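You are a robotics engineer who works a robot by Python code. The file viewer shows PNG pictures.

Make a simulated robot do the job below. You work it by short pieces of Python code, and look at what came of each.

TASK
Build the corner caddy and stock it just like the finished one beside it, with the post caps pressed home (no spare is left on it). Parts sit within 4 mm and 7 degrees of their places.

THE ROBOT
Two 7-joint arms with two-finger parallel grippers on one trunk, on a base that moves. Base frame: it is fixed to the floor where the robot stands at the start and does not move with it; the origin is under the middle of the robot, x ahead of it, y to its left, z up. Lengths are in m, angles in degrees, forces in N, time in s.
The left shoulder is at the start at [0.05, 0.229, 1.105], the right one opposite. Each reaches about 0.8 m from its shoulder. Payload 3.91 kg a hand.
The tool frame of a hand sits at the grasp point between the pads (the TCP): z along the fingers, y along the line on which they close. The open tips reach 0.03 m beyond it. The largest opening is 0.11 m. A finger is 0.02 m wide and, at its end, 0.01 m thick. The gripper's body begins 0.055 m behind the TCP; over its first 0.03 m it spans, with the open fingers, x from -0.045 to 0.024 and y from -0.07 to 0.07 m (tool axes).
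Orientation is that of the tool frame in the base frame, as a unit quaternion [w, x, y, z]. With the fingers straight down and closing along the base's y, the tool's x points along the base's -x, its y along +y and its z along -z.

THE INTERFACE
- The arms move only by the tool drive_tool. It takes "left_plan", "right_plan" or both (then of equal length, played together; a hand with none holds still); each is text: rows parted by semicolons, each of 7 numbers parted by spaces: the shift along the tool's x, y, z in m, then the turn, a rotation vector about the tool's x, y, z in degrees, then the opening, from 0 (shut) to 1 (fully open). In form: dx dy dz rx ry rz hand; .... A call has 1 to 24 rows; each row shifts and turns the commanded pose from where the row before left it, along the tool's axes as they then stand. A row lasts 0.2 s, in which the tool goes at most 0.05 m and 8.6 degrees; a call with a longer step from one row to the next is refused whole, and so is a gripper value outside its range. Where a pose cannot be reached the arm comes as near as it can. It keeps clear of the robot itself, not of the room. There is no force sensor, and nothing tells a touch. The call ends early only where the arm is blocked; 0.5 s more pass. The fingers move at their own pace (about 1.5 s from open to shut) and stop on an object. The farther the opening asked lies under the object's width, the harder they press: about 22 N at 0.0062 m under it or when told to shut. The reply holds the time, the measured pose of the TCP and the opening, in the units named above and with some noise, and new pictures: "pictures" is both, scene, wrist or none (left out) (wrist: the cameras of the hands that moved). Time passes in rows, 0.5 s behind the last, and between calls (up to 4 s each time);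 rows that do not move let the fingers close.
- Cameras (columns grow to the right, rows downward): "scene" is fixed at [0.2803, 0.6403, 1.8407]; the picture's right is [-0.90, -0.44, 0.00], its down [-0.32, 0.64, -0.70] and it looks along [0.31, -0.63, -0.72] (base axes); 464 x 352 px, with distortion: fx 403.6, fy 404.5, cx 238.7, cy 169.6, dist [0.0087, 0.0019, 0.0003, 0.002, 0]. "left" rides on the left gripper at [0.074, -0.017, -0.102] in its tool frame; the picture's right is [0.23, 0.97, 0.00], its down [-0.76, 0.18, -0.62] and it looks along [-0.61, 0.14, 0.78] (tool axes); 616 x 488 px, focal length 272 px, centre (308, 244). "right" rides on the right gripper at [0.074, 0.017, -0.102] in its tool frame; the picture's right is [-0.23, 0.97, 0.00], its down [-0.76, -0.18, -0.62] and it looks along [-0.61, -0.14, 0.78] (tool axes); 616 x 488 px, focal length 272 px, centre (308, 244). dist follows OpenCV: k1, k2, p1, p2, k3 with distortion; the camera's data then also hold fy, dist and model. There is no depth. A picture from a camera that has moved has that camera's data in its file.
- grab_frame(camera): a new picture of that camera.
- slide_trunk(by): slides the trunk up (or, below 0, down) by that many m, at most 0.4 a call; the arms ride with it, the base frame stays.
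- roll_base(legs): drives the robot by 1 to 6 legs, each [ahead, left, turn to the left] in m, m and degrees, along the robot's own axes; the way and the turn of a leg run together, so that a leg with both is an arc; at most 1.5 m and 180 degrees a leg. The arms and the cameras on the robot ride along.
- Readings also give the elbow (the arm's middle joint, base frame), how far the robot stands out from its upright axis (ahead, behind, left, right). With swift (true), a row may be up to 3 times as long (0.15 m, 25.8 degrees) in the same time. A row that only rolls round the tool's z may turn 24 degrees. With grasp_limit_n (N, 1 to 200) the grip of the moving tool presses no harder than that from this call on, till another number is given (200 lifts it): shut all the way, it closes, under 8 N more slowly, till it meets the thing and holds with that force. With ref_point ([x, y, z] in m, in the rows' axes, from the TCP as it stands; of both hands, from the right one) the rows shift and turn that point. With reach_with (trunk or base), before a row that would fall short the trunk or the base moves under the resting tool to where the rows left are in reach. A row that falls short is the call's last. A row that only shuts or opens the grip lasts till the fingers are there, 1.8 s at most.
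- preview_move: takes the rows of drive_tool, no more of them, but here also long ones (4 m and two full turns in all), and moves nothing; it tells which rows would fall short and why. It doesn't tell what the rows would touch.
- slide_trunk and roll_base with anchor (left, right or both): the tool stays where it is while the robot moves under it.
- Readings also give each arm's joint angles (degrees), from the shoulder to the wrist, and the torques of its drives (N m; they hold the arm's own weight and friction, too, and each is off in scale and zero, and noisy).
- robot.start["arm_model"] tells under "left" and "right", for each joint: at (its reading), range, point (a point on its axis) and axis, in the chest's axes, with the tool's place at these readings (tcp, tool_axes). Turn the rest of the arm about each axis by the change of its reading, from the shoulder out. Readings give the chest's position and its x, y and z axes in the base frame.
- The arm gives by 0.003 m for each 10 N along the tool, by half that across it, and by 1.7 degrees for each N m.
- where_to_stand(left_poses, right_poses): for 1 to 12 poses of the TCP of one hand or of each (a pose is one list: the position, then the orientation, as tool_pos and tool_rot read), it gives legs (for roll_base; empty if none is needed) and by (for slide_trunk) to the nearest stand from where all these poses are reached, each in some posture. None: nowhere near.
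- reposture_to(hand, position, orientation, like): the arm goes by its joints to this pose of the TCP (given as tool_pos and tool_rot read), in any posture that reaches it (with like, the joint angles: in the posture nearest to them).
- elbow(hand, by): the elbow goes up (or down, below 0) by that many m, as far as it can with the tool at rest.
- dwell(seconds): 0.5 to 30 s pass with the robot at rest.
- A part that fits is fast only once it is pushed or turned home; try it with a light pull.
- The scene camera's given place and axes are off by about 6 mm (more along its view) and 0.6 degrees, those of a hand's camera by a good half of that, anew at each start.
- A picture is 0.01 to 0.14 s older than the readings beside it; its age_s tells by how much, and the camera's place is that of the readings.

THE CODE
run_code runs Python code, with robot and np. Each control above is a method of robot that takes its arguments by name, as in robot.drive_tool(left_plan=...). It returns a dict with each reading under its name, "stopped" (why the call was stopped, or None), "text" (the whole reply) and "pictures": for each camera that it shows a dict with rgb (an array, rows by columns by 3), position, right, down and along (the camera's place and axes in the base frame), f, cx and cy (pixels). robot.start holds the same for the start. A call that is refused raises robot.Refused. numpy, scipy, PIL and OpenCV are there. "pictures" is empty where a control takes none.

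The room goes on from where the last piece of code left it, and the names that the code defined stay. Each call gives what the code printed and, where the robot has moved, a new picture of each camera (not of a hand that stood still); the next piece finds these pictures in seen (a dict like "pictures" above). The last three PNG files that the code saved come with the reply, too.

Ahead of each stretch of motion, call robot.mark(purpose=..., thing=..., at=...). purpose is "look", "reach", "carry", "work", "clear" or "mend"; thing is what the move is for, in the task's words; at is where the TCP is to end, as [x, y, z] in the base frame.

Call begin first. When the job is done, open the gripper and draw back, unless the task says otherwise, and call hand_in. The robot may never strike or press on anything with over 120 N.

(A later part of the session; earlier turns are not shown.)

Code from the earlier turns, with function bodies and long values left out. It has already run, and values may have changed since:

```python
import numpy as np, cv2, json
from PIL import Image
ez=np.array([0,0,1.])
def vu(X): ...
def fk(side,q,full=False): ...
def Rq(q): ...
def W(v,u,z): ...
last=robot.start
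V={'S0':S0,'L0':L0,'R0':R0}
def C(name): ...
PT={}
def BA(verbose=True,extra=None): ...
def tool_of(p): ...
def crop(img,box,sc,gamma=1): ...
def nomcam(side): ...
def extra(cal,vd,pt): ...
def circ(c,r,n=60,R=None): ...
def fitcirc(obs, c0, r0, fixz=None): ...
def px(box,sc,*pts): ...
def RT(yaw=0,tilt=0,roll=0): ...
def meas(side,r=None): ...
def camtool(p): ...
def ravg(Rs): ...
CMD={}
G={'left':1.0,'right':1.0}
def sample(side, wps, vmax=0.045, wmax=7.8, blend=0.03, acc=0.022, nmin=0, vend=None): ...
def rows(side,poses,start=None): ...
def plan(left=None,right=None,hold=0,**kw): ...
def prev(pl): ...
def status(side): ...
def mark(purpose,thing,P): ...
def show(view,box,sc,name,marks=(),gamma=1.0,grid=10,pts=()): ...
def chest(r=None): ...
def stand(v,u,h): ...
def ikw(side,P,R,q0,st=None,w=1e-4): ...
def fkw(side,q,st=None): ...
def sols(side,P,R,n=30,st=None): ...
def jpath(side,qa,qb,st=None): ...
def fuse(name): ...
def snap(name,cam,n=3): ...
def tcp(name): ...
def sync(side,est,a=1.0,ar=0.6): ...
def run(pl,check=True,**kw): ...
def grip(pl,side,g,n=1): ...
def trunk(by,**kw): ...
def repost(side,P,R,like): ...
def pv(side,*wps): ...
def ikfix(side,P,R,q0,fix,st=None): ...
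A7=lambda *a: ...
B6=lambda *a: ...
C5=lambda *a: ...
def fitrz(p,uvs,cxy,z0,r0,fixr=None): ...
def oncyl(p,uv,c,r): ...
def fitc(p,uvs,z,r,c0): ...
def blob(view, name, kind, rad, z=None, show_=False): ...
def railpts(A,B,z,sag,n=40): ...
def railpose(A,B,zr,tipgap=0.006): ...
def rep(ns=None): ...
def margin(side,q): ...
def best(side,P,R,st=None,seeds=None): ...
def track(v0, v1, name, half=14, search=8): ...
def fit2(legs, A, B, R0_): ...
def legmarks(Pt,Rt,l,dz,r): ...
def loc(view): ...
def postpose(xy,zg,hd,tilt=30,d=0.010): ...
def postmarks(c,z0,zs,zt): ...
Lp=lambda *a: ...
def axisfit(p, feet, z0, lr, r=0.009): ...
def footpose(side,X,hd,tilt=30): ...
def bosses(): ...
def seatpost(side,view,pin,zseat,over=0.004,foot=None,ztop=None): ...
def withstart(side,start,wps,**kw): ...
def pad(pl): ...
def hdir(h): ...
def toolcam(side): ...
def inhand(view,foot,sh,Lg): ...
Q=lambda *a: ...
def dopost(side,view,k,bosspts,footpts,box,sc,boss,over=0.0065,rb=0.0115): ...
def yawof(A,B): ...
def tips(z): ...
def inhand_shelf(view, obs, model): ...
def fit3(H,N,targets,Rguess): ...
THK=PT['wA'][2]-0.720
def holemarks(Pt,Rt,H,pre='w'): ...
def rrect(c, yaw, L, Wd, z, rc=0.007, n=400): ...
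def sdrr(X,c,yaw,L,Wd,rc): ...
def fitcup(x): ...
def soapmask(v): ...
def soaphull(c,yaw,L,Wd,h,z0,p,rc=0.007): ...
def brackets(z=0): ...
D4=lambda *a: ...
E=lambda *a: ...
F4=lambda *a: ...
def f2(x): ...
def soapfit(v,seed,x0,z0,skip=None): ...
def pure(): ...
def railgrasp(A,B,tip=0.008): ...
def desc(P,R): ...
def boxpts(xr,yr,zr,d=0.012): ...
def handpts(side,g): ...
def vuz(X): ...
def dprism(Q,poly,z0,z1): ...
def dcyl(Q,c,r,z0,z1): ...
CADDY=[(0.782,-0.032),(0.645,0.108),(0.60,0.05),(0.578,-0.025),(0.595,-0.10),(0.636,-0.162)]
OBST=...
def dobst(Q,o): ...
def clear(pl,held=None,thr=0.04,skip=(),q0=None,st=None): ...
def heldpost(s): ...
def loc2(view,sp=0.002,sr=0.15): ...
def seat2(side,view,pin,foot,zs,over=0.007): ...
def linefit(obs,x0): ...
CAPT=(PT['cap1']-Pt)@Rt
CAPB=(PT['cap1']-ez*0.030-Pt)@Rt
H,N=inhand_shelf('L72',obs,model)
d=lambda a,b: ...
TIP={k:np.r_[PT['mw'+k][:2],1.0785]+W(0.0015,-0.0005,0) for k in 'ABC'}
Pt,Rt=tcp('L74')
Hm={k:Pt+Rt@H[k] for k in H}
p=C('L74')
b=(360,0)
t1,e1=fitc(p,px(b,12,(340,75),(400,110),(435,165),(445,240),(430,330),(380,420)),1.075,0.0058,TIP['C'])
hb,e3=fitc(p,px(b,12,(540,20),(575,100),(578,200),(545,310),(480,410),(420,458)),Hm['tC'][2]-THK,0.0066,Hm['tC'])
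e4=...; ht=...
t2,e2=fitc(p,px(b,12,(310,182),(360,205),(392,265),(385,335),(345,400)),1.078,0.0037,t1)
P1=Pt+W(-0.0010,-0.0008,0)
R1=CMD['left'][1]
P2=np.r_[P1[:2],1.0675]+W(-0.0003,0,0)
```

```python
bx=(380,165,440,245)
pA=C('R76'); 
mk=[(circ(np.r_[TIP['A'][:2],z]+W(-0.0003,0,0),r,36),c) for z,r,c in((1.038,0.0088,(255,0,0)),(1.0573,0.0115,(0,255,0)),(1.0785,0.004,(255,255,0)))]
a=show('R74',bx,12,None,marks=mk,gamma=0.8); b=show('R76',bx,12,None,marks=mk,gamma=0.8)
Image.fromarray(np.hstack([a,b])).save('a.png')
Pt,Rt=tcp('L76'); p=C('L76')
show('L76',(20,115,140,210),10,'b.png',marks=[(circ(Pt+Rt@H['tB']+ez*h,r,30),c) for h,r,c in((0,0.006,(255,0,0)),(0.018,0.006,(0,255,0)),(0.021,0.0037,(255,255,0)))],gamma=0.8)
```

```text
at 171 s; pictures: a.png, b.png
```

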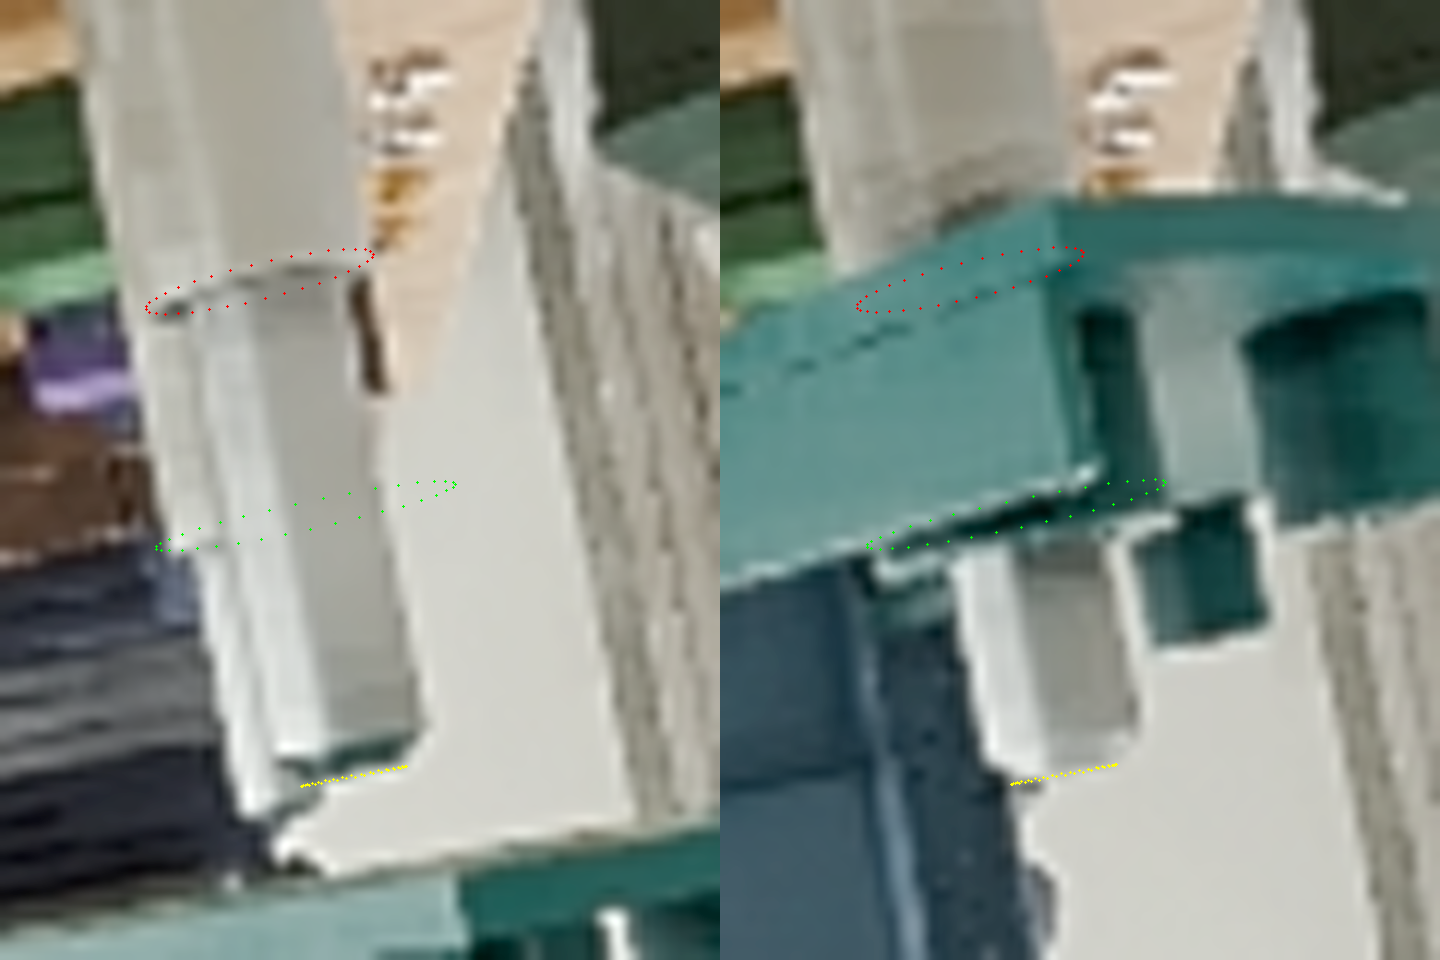

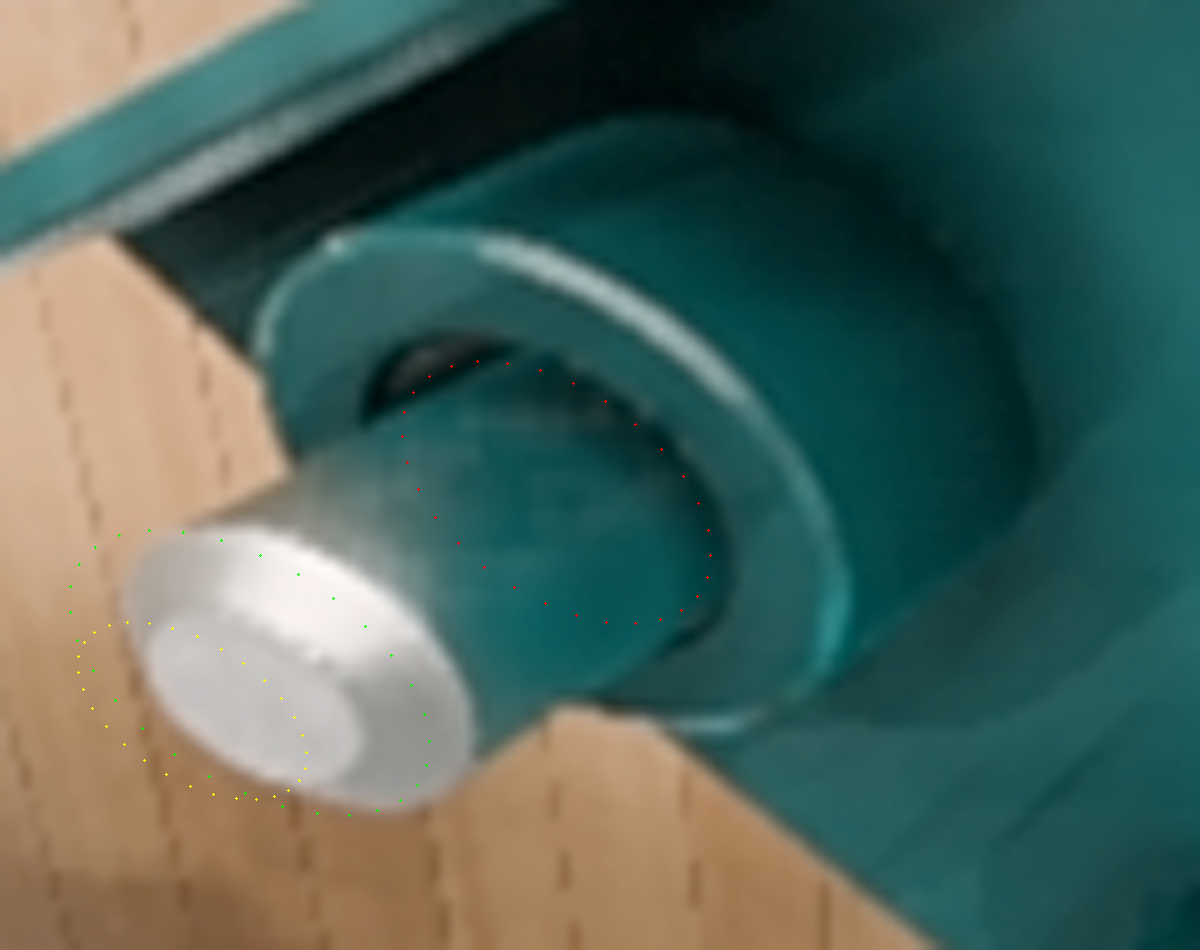

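```python
Pt,Rt=tcp('L76')
for k in ['A','B','C','rA','rB']: PT['mt'+k]=Pt+Rt@H['t'+k]; print(k,vu(PT['mt'+k]))
PT['mring']=Pt+Rt@H['ring']; print(vu(PT['mring']))
dz=1.0585-PT['mtA'][2]
for k in ['A','B','C','rA','rB','ring']:
    n='mt'+k if k!='ring' else 'mring'; PT[n]=PT[n]+ez*dz+W(0.0008,-0.0003,0)
OBST['caddy']=('p',CADDY,0.72,1.06)
PS,RS=CMD['left']; stL=(PS+ez*0.0075,RS)
wL=[(stL[0]+ez*0.06,RS,0.66),(W(0.69,0.10,1.155),RT(225,18),0.66),(W(0.70,0.24,1.13),RT(275,50),0.66)]
gv=G['left']; G['left']=0.66; a=withstart('left',stL,wL); G['left']=gv
def cappose(X,hd):
    R=RT(hd,0); return np.array(X)-R@CAPB,R
PH,RH=cappose(PT['mtA']+ez*0.028,80); print(vu(PH))
wR=[(W(0.675,-0.21,1.135),RT(80,25),0.08),(PH+ez*0.018,RH,0.08),(PH,RH,0.08)]
b=sample('right',wR,vend=0.006); print(len(a),len(b))
pl=pad({'left':a,'right':[(*CMD['right'],0.08)]*4+b})
CAPP=np.vstack([circ(CAPB,0.011,8),circ(CAPT,0.011,8)])
clear(pl,held={'right':CAPP},thr=0.05)
sv=CMD['left']; pl_={'left':[(stL[0],RS,0.66)]+pl['left'],'right':[pl['right'][0]]+pl['right']}; prev(pl_);
```

```text
A [ 0.6513 -0.1316  1.0589]
B [0.6587 0.0742 1.0587]
C [ 0.755  -0.0324  1.0593]
rA [ 0.6233 -0.1053  1.0601]
rB [0.6287 0.0497 1.06  ]
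[ 0.6725 -0.0296  1.0542]
[ 0.6519 -0.1308  1.1261]
16 9
left n 16 end q [109.  97. -94. 118. -41.  80. 118.] min margin 21 elbow [0.409 0.474 1.179]
right n 16 end q [113.  30. -83. 128. 117. -92.  20.] min margin 6 elbow [ 0.686 -0.429  1.297]
arms (0.179, 0, 'fing', 'held')
   ('left', 'fing', 'caddy') (0.002, 0)
   ('right', 'held', 'postA') (0.009, 15)
   ('right', 'fing', 'postA') (0.018, 12)
   ('right', 'held', 'caddy') (0.026, 12)
   ('left', 'fing', 'postB') (0.032, 3)
   ('right', 'fing', 'caddy') (0.036, 12)
   ('left', 'fing', 'postA') (0.047, 0)
17 rows: every row is in reach
at 171 s; pictures: scene
```

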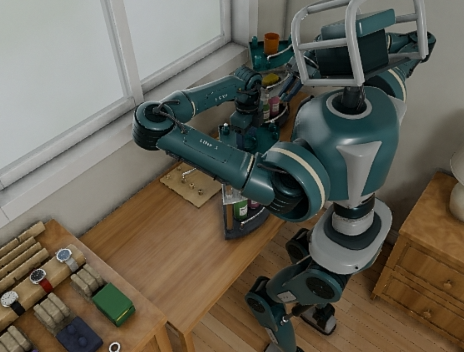

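```python
mark('clear','teal shelf',wL[-1][0])
run({'left':[(stL[0],RS,0.42),(stL[0],RS,0.66)]})
mark('carry','post cap',PH)
run(pl)
snap('L77','left'); snap('R77','right')
Pt,Rt=tcp('R77')
mk=[circ(PT['mt'+k],0.0115,30) for k in 'ABC']+[circ(PT['mring'],0.0278,40),(circ(Pt+Rt@CAPB,0.0107,30),(0,255,0)),(circ(PT['mtA']+ez*0.0195,0.0037,16),(255,255,0))]
show('R77',(0,0,616,488),2,'a.png',marks=mk,pts=['mtrA','mtrB'])
show('R77',(260,140,350,250),10,'b.png',marks=mk,gamma=0.8)
show('L77',(0,0,616,488),2,'c.png',marks=mk)
```

```text
{"left joints allow a turn about the tool's z of": [280.0, -130.0]}
left vuz [ 0.6728 -0.0288  1.0761] err mm [-0.6 -0.3  1.1] deg [ 0.05 -0.14  0.04] w 0.0728 q [111.5, 23.5, -93.3, 124.3, -70.7, 83.5, 107.2] tq [6.52, -0.12, 7.09, -0.67, -0.11, -0.03, -0.09]
t 171.7 chest [0.3564, -0.1474, 1.1874]
{"left joints allow a turn about the tool's z of": [290.0, -50.0], "right joints allow a turn about the tool's z of": [190.0, -200.0]}
left vuz [0.7003 0.2407 1.1319] err mm [0.3 0.7 1.9] deg [-0.03 -0.06  0.28] w 0.0728 q [104.7, 97.4, -90.2, 118.4, -40.6, 79.3, 117.8] tq [2.1, -2.86, 7.85, 0.81, 0.54, -0.28, -0.03]
right vuz [ 0.6524 -0.1302  1.1271] err mm [0.6 0.7 1. ] deg [ 0.08 -0.08 -0.09] w 0.0205 q [112.3, 29.4, -82.2, 127.8, 116.8, -92.4, 20.7] tq [9.79, 0.49, 5.6, -2.2, 0.1, 0.03, 0.04]
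t 175.4 chest [0.3557, -0.1471, 1.1865]
at 175 s; pictures: scene, right, left, a.png, b.png, c.png
```

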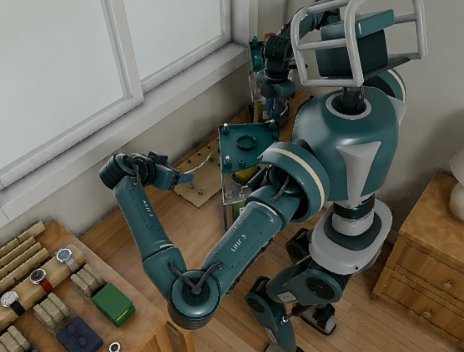

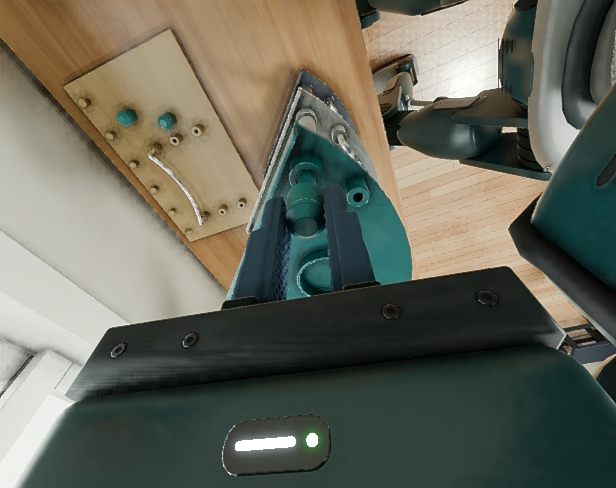

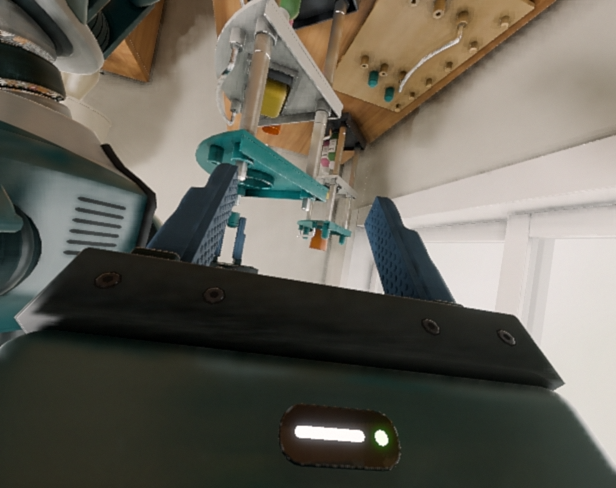

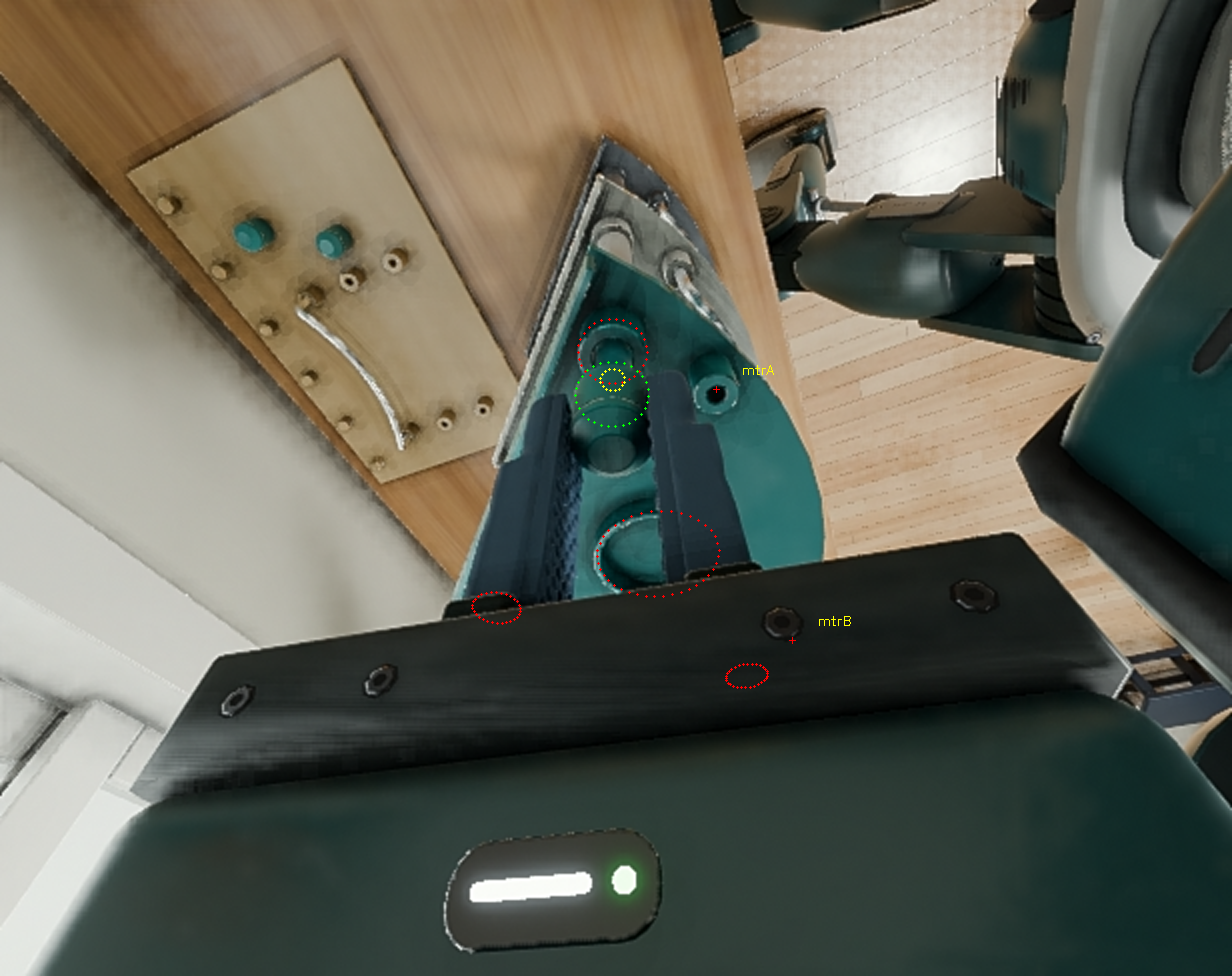

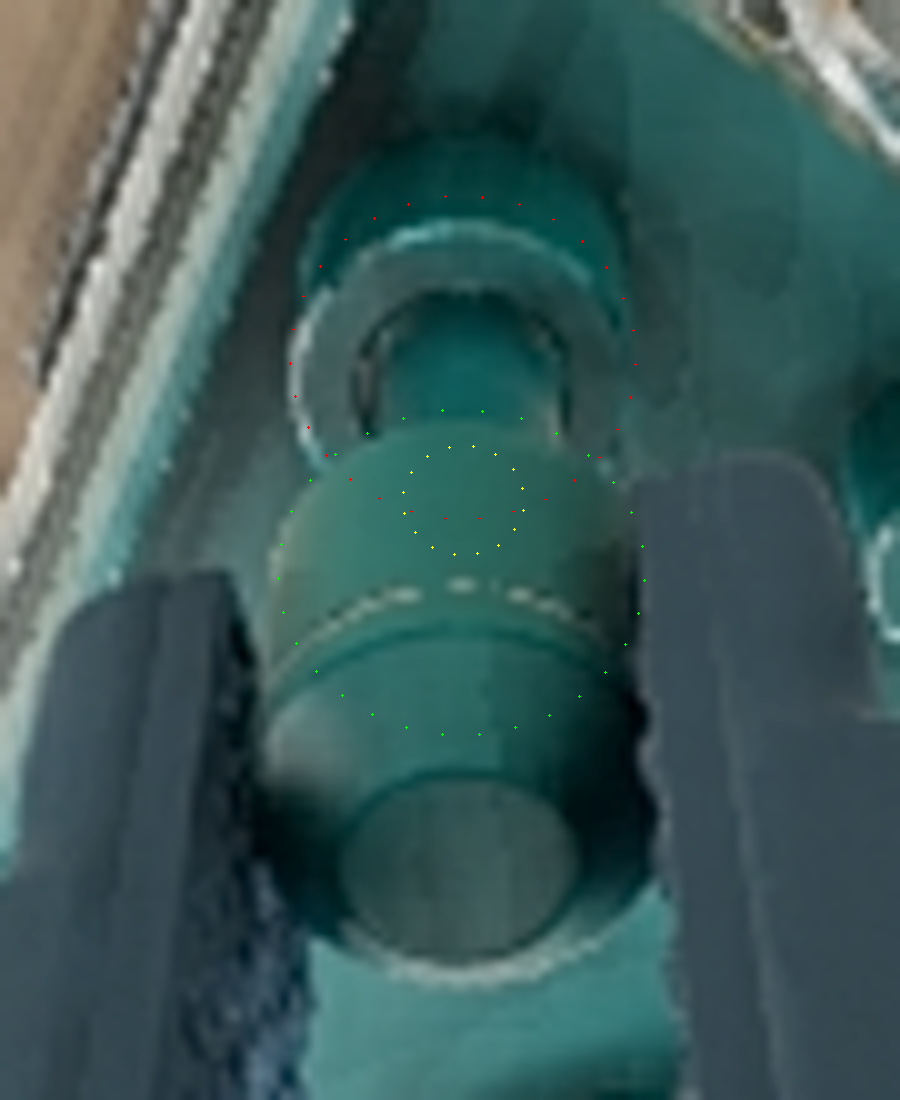

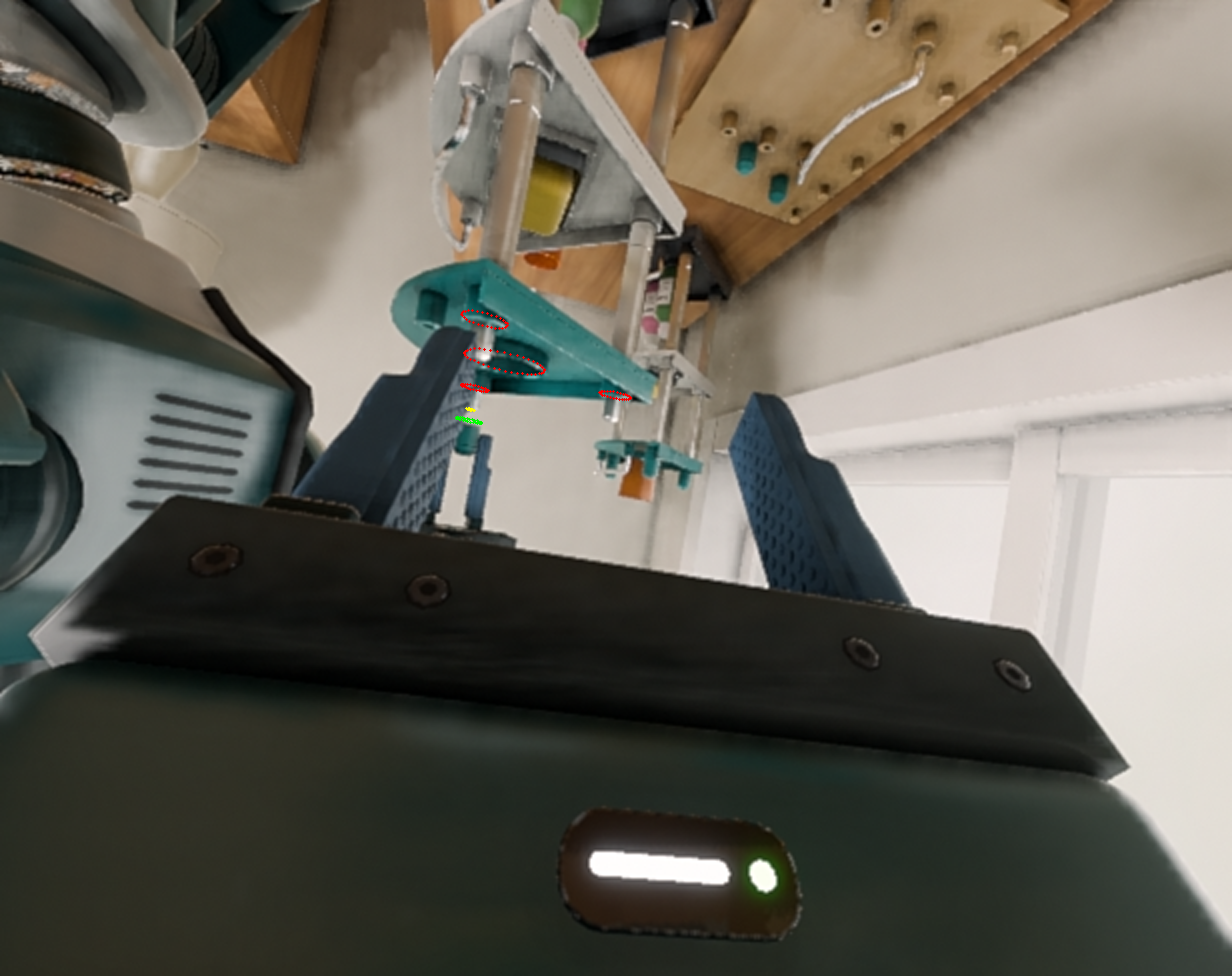

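```python
p=C('R77'); box=(260,140)
bp=[(290,380),(305,315),(370,248),(460,220),(545,245),(605,300),(310,460)]
sp=[(382,385),(405,325),(470,296),(535,322),(562,385)]
fp=[(272,560),(300,490),(370,438),(460,418),(550,435),(620,490)]
for zb in (1.0575,1.0585,1.060):
    c,e=fitc(p,px(box,10,*bp),zb,0.0115,PT['mtA']); s_,e2=fitc(p,px(box,10,*sp),zb-0.0005,0.006,PT['mtA'])
    ft,e3=fitc(p,px(box,10,*fp),(Pt+Rt@CAPB)[2],0.0107,c)
    print(zb,'boss-PT',vu(c-PT['mtA'])*1000,'stud',vu(s_-c)*1000,'cap',vu(ft-c)*1000,vu(Pt+Rt@CAPB-c)*1000,e,e2,e3)
show('L77',(210,170,260,240),14,'c.png',marks=mk)
```

```text
1.0575 boss-PT [ 1.0894  1.8996 -1.    ] stud [-0.8618  0.097  -0.5   ] cap [-0.6477 -1.6643 29.9737] [-0.912  -1.8417 29.9737] 0.09307511139442345 0.05707400572437579 0.20911732327162894
1.0585 boss-PT [0.8936 1.5532 0.    ] stud [-0.8311  0.0494 -0.5   ] cap [-0.4519 -1.3179 28.9737] [-0.7162 -1.4952 28.9737] 0.09428891570531993 0.04540760707409186 0.20911730453695795
1.06 boss-PT [0.5999 1.0344 1.5   ] stud [-0.7845 -0.022  -0.5   ] cap [-0.1582 -0.7991 27.4737] [-0.4224 -0.9764 27.4737] 0.11286791644338572 0.03756469895595729 0.2091172864389176
at 175 s; pictures: c.png
```

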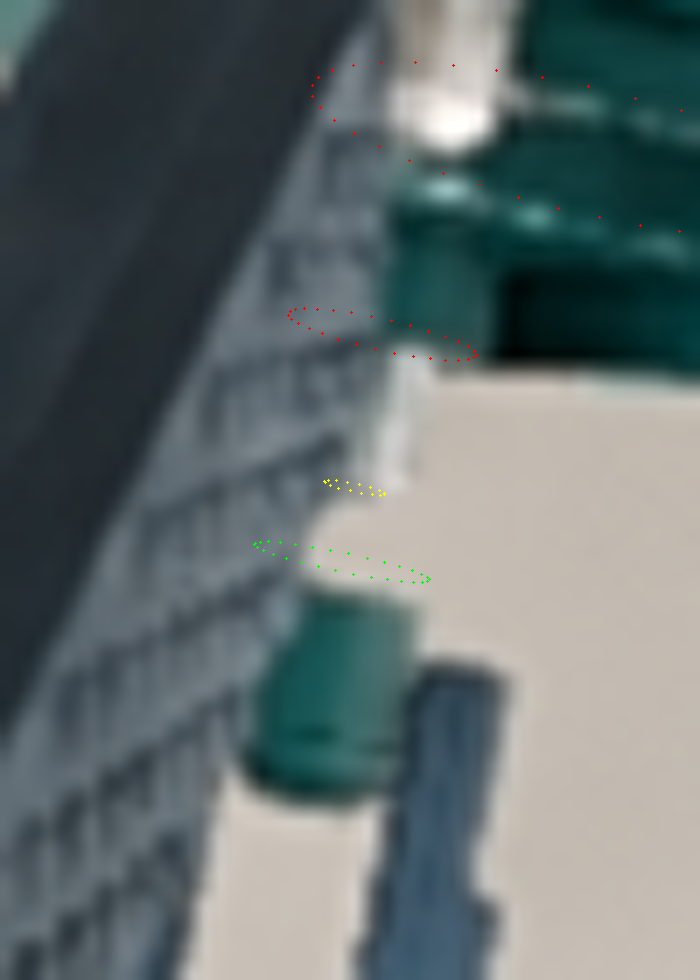

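```python
sync('right',(Pt,Rt),1.0,0.6)
P1=Pt+W(-0.0002,0.0015,0); R1=CMD['right'][1]; zc=(R1@CAPB)[2]
mark('work','post cap',np.r_[P1[:2],1.058-zc])
run(plan(right=[(np.r_[P1[:2],1.081-zc],R1,0.08),(np.r_[P1[:2],1.067-zc],R1,0.08)],vmax=0.006,acc=0.005,blend=0.002))
snap('R78','right'); snap('L78','left')
a=show('R77',(260,140,350,250),8,None,gamma=0.8); b=show('R78',(260,140,350,250),8,None,gamma=0.8); Image.fromarray(np.hstack([a,b])).save('b.png')
```

```text
{"right joints allow a turn about the tool's z of": [200.0, -200.0]}
right vuz [ 0.651  -0.1295  1.1053] err mm [-0.8 -0.1 -1.3] deg [ 0.02 -0.03 -0.02] w 0.0205 q [110.1, 29.1, -84.3, 129.7, 113.3, -90.5, 21.9] tq [9.55, -0.12, 5.32, -1.85, 0.04, 0.05, 0.09]
t 176.9 chest [0.3555, -0.147, 1.1865]
at 177 s; pictures: scene, right, b.png
```

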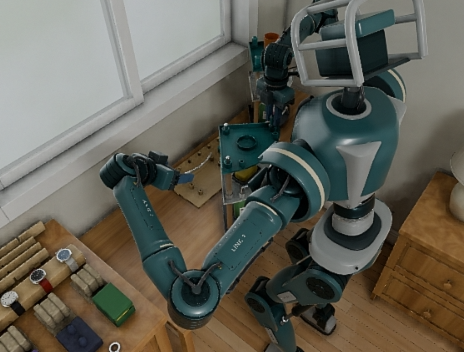

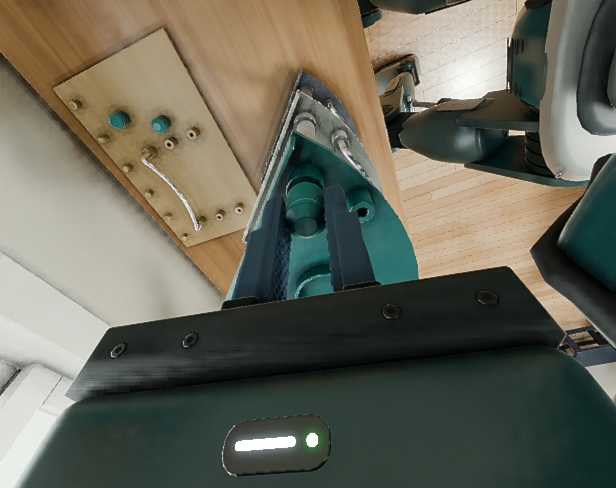

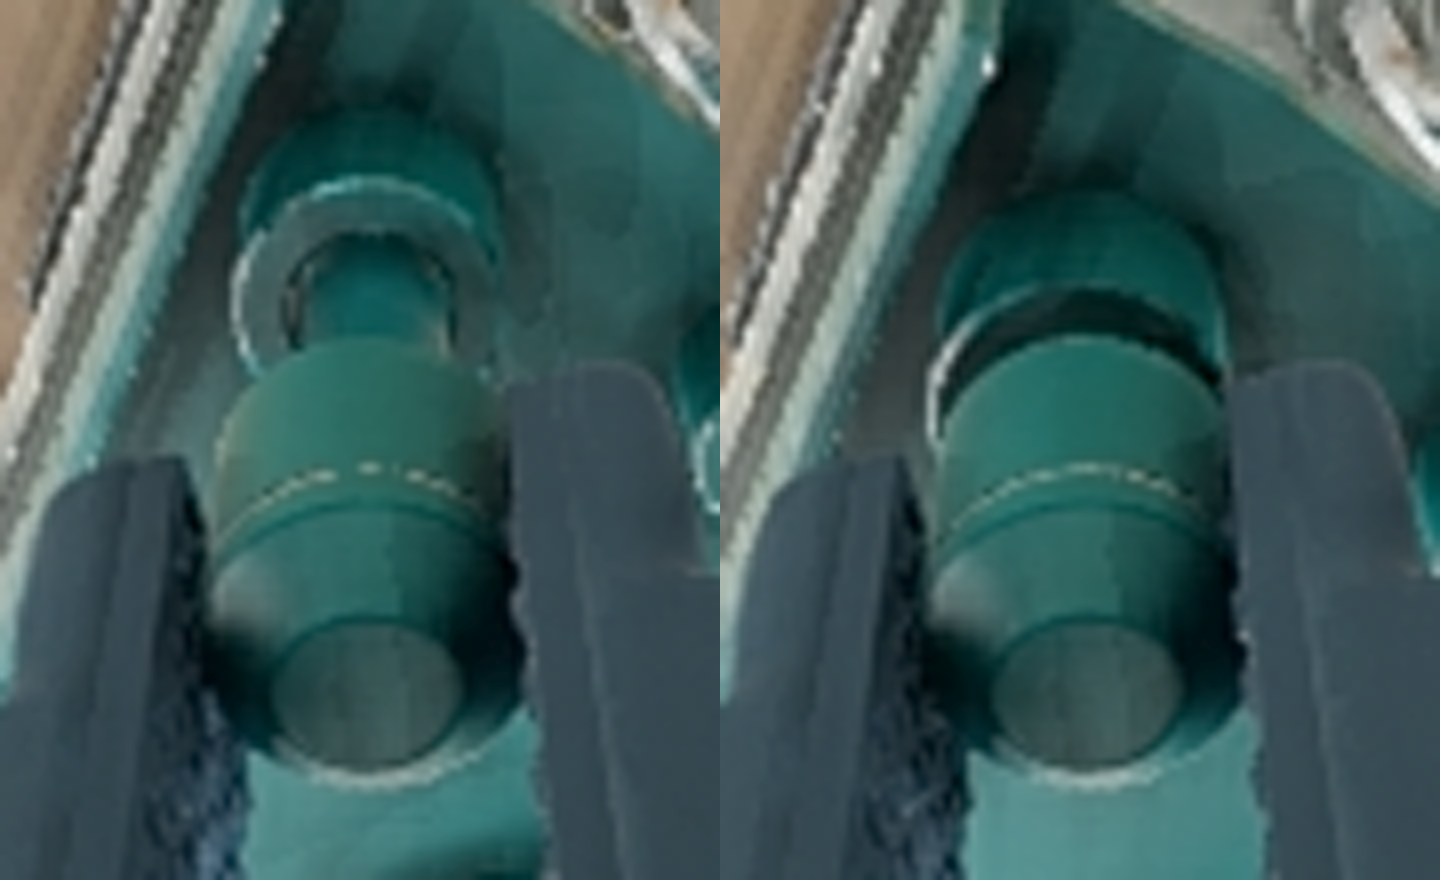

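```python
run(plan(right=[(np.r_[P1[:2],1.0515-zc],R1,0.08)],vmax=0.004,acc=0.004))
snap('R79','right'); snap('L79','left')
a=show('R78',(260,140,350,250),8,None,gamma=0.8); b=show('R79',(260,140,350,250),8,None,gamma=0.8); Image.fromarray(np.hstack([a,b])).save('b.png')
a=show('L78',(215,170,265,240),14,None,gamma=0.7); b=show('L79',(215,170,265,240),14,None,gamma=0.7); Image.fromarray(np.hstack([a,b])).save('c.png')
def force(side,ref=None,r=None):
    # force on the tool from the change of the joint torques against a reading in the same pose
    r=r or last; q=np.array(r[side+'_joint angles']); P,R,pts,axs=fk(side,q,True); Pc,Rc=chest(r)
    J=np.cross(axs,P-pts); dt=np.array(r[side+'_joint torques'])-np.array(ref[side+'_joint torques'])
    return vu(Rc@np.linalg.lstsq(J,-dt,rcond=None)[0]).round(1)
print(force('right',V['R78']['read']))
```

```text
{"right joints allow a turn about the tool's z of": [200.0, -200.0]}
right vuz [ 0.6505 -0.1292  1.0969] err mm [-1.3  0.2  5.8] deg [ 0.1  -0.28 -0.02] w 0.0205 q [109.1, 28.9, -85.1, 130.2, 111.5, -89.8, 22.3] tq [5.93, -1.35, 1.43, 0.36, 0.07, 0.25, 0.1]
t 178.1 chest [0.3555, -0.1459, 1.1866]
[ 1.2 -0.7 16.3]
at 178 s; pictures: scene, right, b.png, c.png
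```

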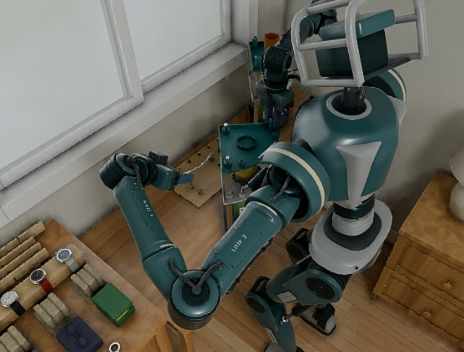

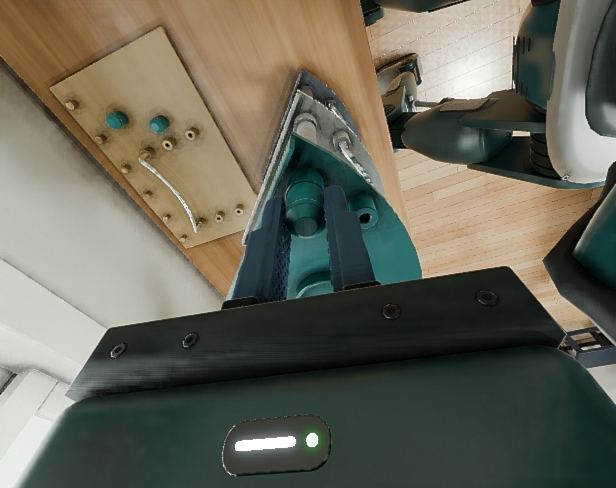

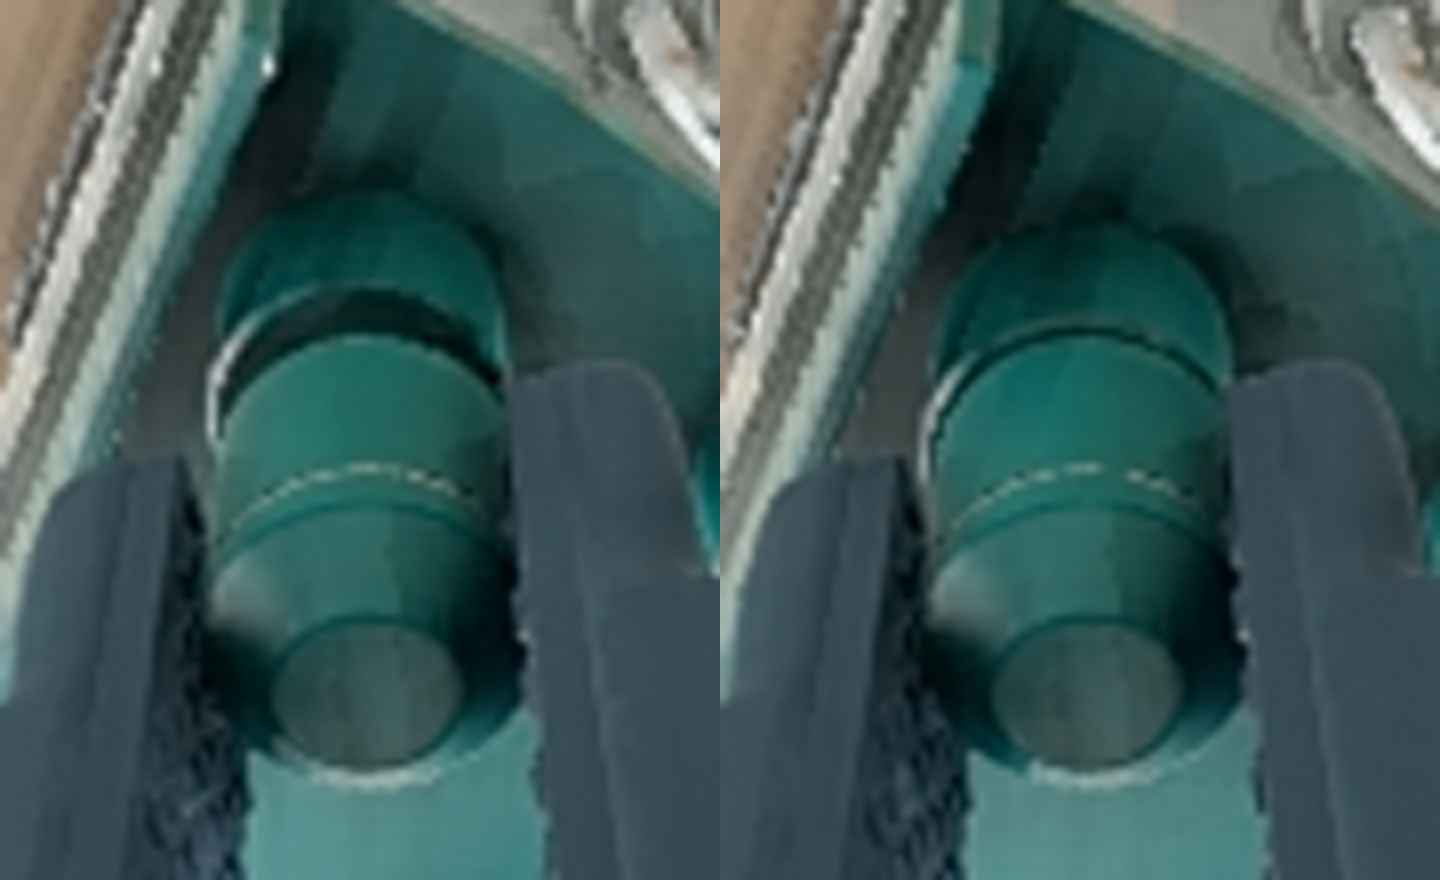

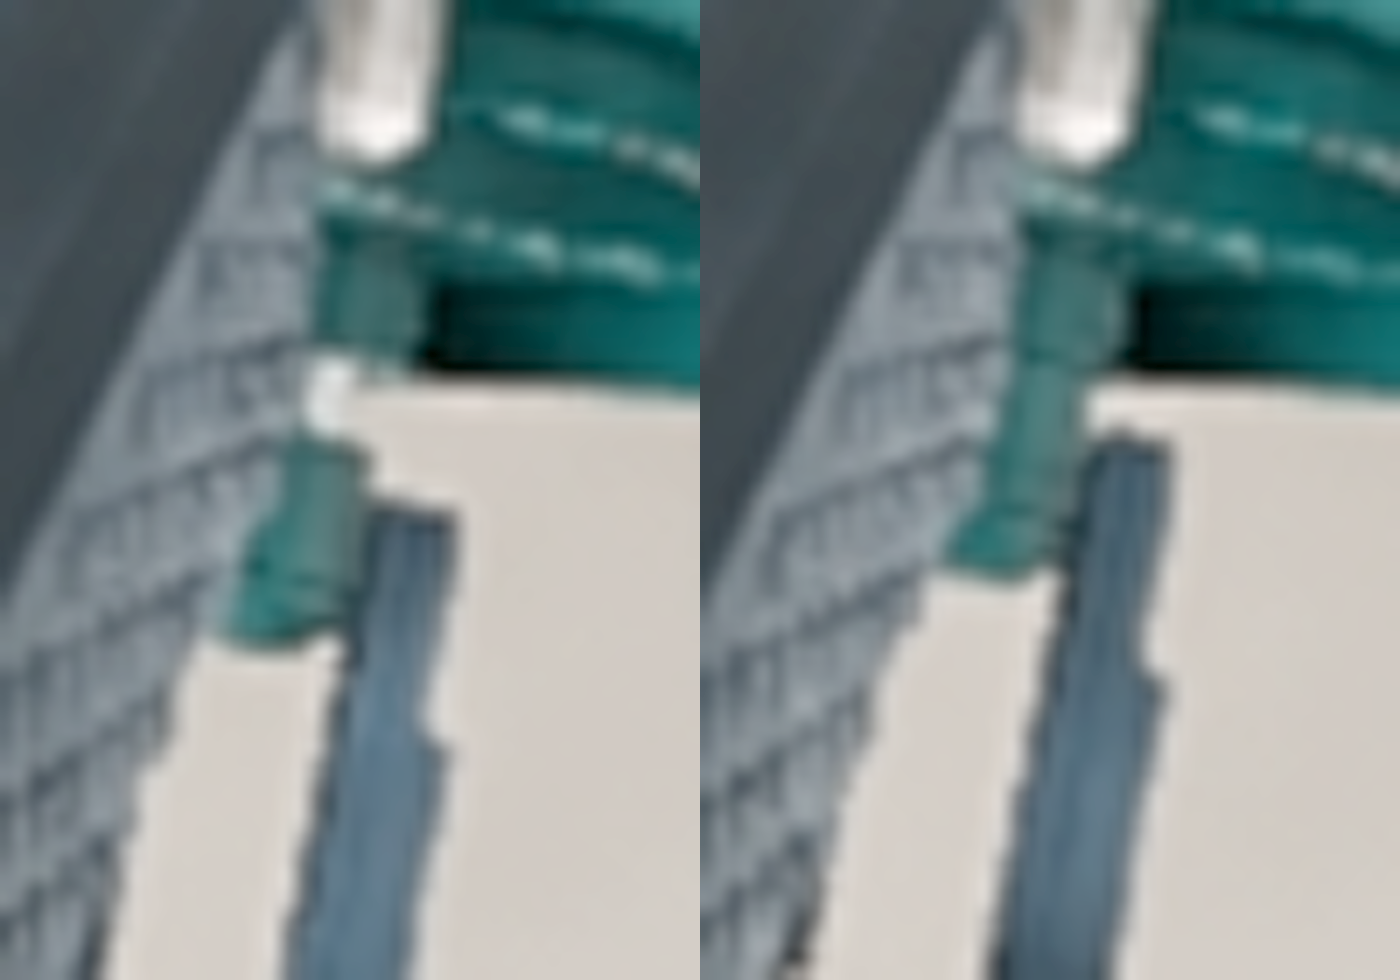

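```python
run({'right':[(np.r_[P1[:2],1.0495-zc],R1,0.08),(np.r_[P1[:2],1.0475-zc],R1,0.08)]})
print(force('right',V['R78']['read'])); snap('R80','right')
run(plan(right=[(np.r_[P1[:2],1.0605-zc],R1,0.08)],vmax=0.005,acc=0.005,vend=0.002))
print(force('right',V['R78']['read'])); snap('R81','right'); snap('L81','left')
ims=[show(v,(260,140,350,250),6,None,gamma=0.8) for v in('R79','R80','R81')]; Image.fromarray(np.hstack(ims)).save('b.png')
a=show('L79',(215,170,265,240),14,None,gamma=0.7); b=show('L81',(215,170,265,240),14,None,gamma=0.7); Image.fromarray(np.hstack([a,b])).save('c.png')
```

```text
{"right joints allow a turn about the tool's z of": [200.0, -200.0]}
right vuz [ 0.6502 -0.1278  1.0961] err mm [-1.6  1.5  9. ] deg [ 0.27 -0.43 -0.18] w 0.021 q [109.0, 29.0, -85.2, 130.4, 111.2, -89.6, 22.4] tq [3.98, -0.84, -0.38, 1.3, 0.21, 0.27, 0.03]
t 178.8 chest [0.3552, -0.1458, 1.1865]
[ 0.8  1.1 23.6]
{"right joints allow a turn about the tool's z of": [200.0, -200.0]}
right vuz [ 0.6504 -0.1287  1.0988] err mm [-1.4  0.7 -1.3] deg [ 0.02 -0.03 -0.02] w 0.0209 q [109.2, 29.0, -84.7, 130.2, 112.1, -90.0, 22.4] tq [10.65, -0.18, 6.03, -2.0, 0.26, -0.11, 0.0]
t 180.0 chest [0.357, -0.1458, 1.1868]
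[ 1.1  0.6 -4.1]
at 180 s; pictures: scene, b.png, c.png
```

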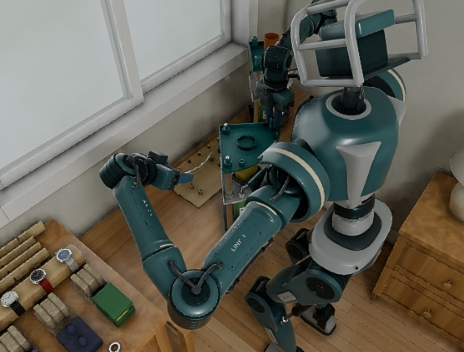

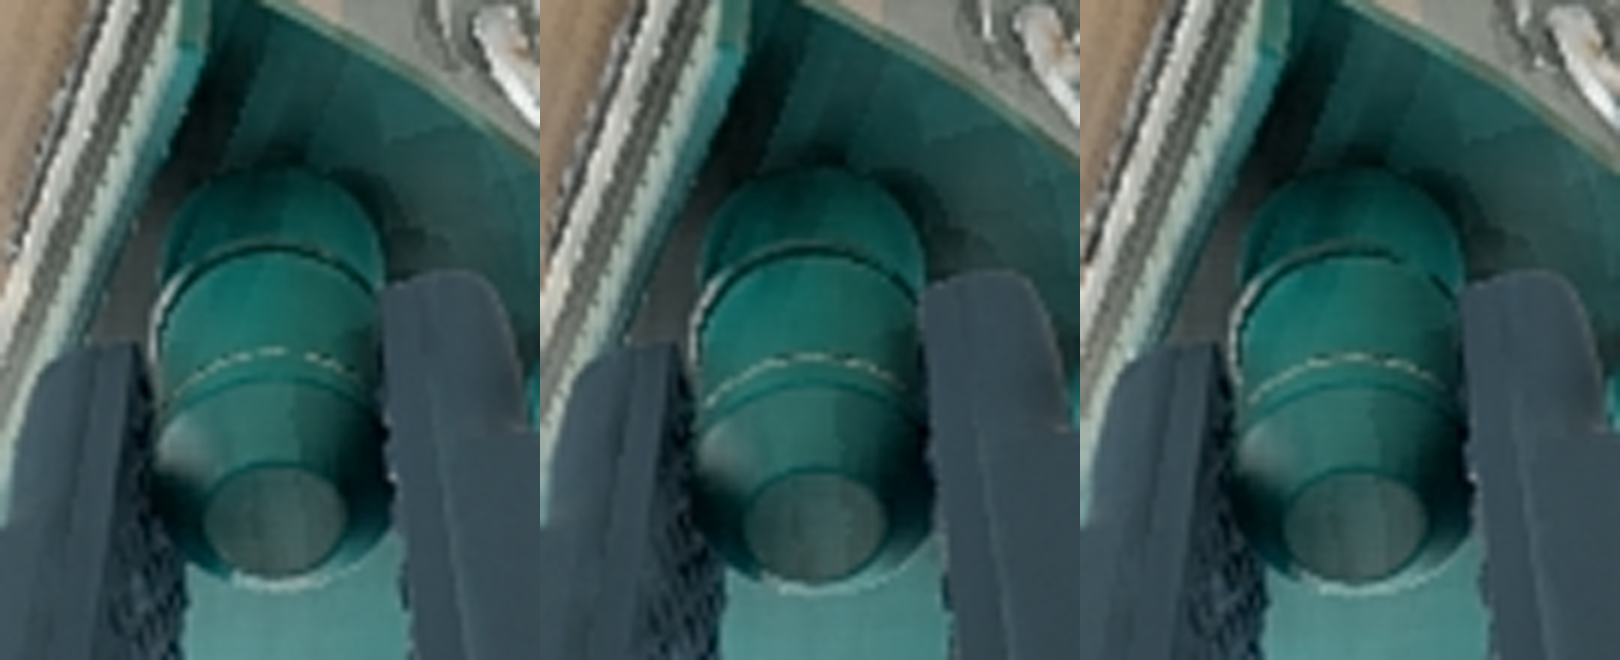

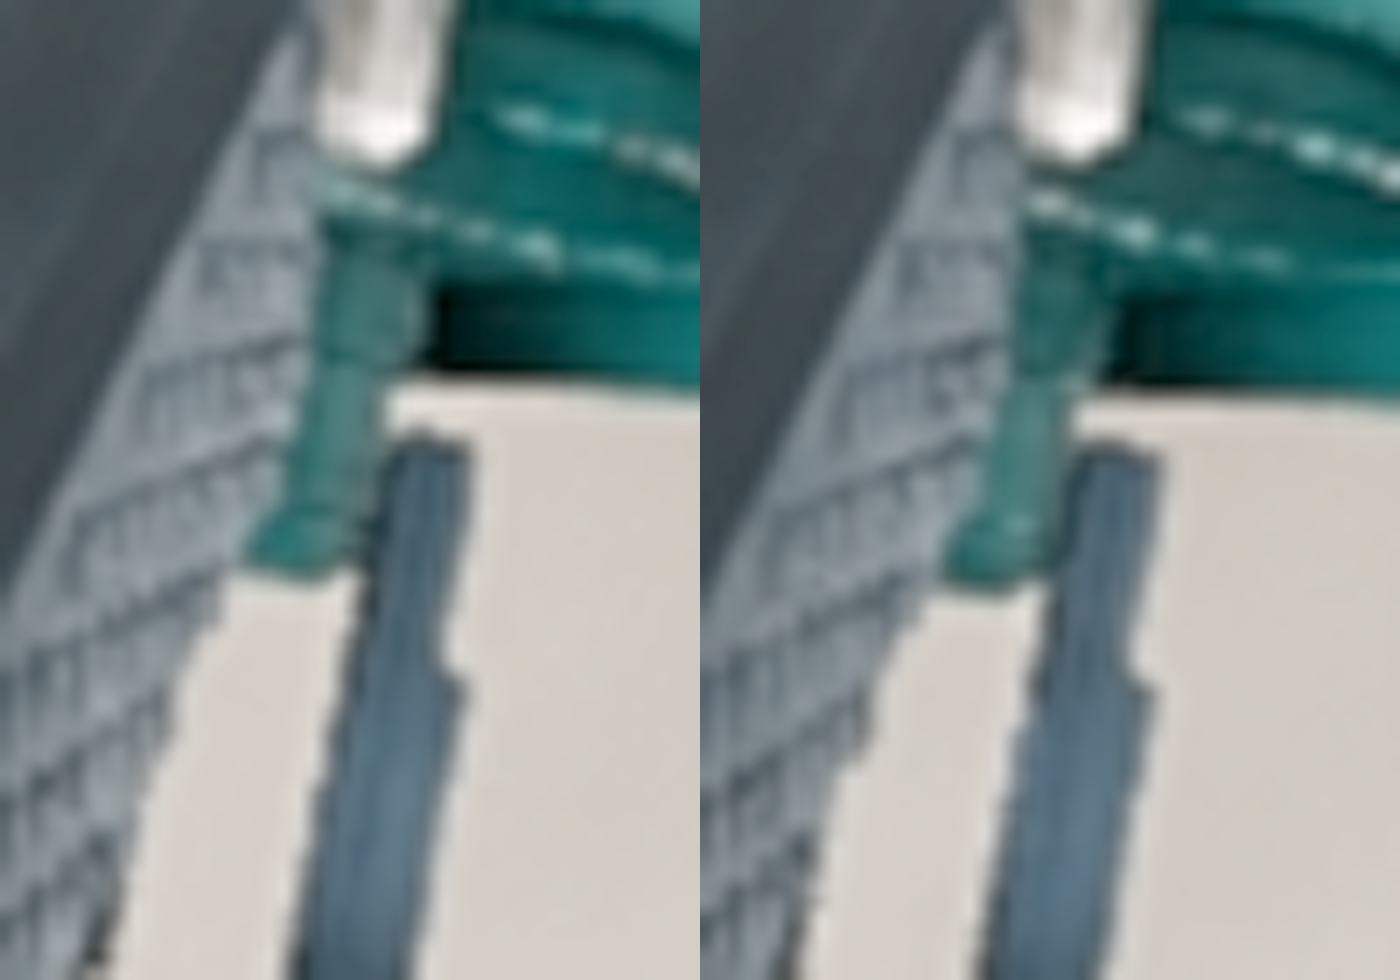

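```python
def shift(v1,v2,box):
    x0,y0,x1,y1=box; a=V[v1]['rgb'].astype(np.float32).mean(2); b=V[v2]['rgb'].astype(np.float32).mean(2)
    M=np.array([[1,0,x0],[0,1,y0]],np.float32)
    try:
        cc,M=cv2.findTransformECC(a[y0:y1,x0:x1].copy(),b,M,cv2.MOTION_TRANSLATION,(3,100,1e-6),None,3); return np.round([M[0,2]-x0,M[1,2]-y0,cc],2)
    except Exception as e: return None
for n,bx in {'board':(400,10,520,90),'white near':(245,5,285,45),'white A end':(222,105,250,130),'white C':(310,95,345,120),'dark C':(335,0,360,15),'teal B':(198,132,245,160),'teal C':(295,178,330,212),'soap':(262,78,292,118)}.items():
    print(n,shift('L78','L79',bx),shift('L79','L81',bx))
for n,bx in {'board':(100,100,200,180),'dark corner':(292,66,318,88),'white corner':(290,86,345,135),'teal':(350,195,385,230)}.items():
    print(n,shift('R79','R80',bx),shift('R80','R81',bx))
```

```text
board [-0.01  0.05  1.  ] [-0.04 -0.34  0.99]
white near [0.14 0.27 0.99] [-0.36 -0.59  0.98]
white A end [0.11 0.08 0.98] [-0.64 -0.35  0.96]
white C [-0.03 -0.13  0.99] [-0.6  -0.27  0.98]
dark C [0.11 0.03 0.99] [-0.19 -0.73  0.91]
teal B [0.37 0.13 1.  ] [ 0.09 -0.17  0.98]
teal C [0.11 0.03 0.99] [-0.57 -0.24  0.98]
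soap [ 0.12 -0.01  0.99] [-0.48 -0.37  0.97]
board [-0.41 -1.13  0.99] [-0.28  1.28  0.98]
dark corner [-0.08 -1.36  0.97] [-0.83  1.05  0.91]
white corner [ 0.16 -1.01  0.97] [-0.51  0.82  0.93]
teal [0.22 0.33 0.99] [-0.44  0.35  0.97]
at 180 s; pictures: none, as the robot has not moved
```

```python
ims=[show(v,(288,85,348,150),9,None,gamma=1.0) for v in('R79','R80','R81')]; Image.fromarray(np.hstack(ims)).save('b.png')
run(plan(right=[(np.r_[P1[:2],1.0515-zc],R1,0.08)],vmax=0.005,acc=0.005,vend=0.002))
print(force('right',V['R78']['read'])); snap('R82','right'); snap('L82','left')
for n,bx in {'board':(400,10,520,90),'white near':(245,5,285,45),'white A end':(222,105,250,130),'white C':(310,95,345,120),'teal B':(198,132,245,160),'teal C':(295,178,330,212),'teal A':(236,188,270,202)}.items():
    print(n,shift('L79','L81',bx),shift('L79','L82',bx))
```

```text
{"right joints allow a turn about the tool's z of": [200.0, -200.0]}
right vuz [ 0.6508 -0.1297  1.0968] err mm [-1.  -0.4  5.7] deg [ 0.03 -0.36 -0.02] w 0.0209 q [108.8, 29.0, -85.0, 130.3, 111.3, -89.8, 22.3] tq [6.26, -0.24, 1.98, -0.28, 0.08, 0.11, 0.02]
t 180.9 chest [0.3558, -0.1469, 1.1864]
[-0.4  1.  13.8]
board [-0.04 -0.34  0.99] [ 0.11 -0.07  0.99]
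white near [-0.36 -0.59  0.98] [ 0.26 -0.08  0.98]
white A end [-0.64 -0.35  0.96] [ 0.15 -0.03  0.98]
white C [-0.6  -0.27  0.98] [0.1  0.06 0.99]
teal B [ 0.09 -0.17  0.98] [0.17 0.03 1.  ]
teal C [-0.57 -0.24  0.98] [-0.06 -0.08  0.99]
teal A [-0.51  0.74  0.99] [ 0.   -0.17  0.99]
at 181 s; pictures: scene, b.png
```

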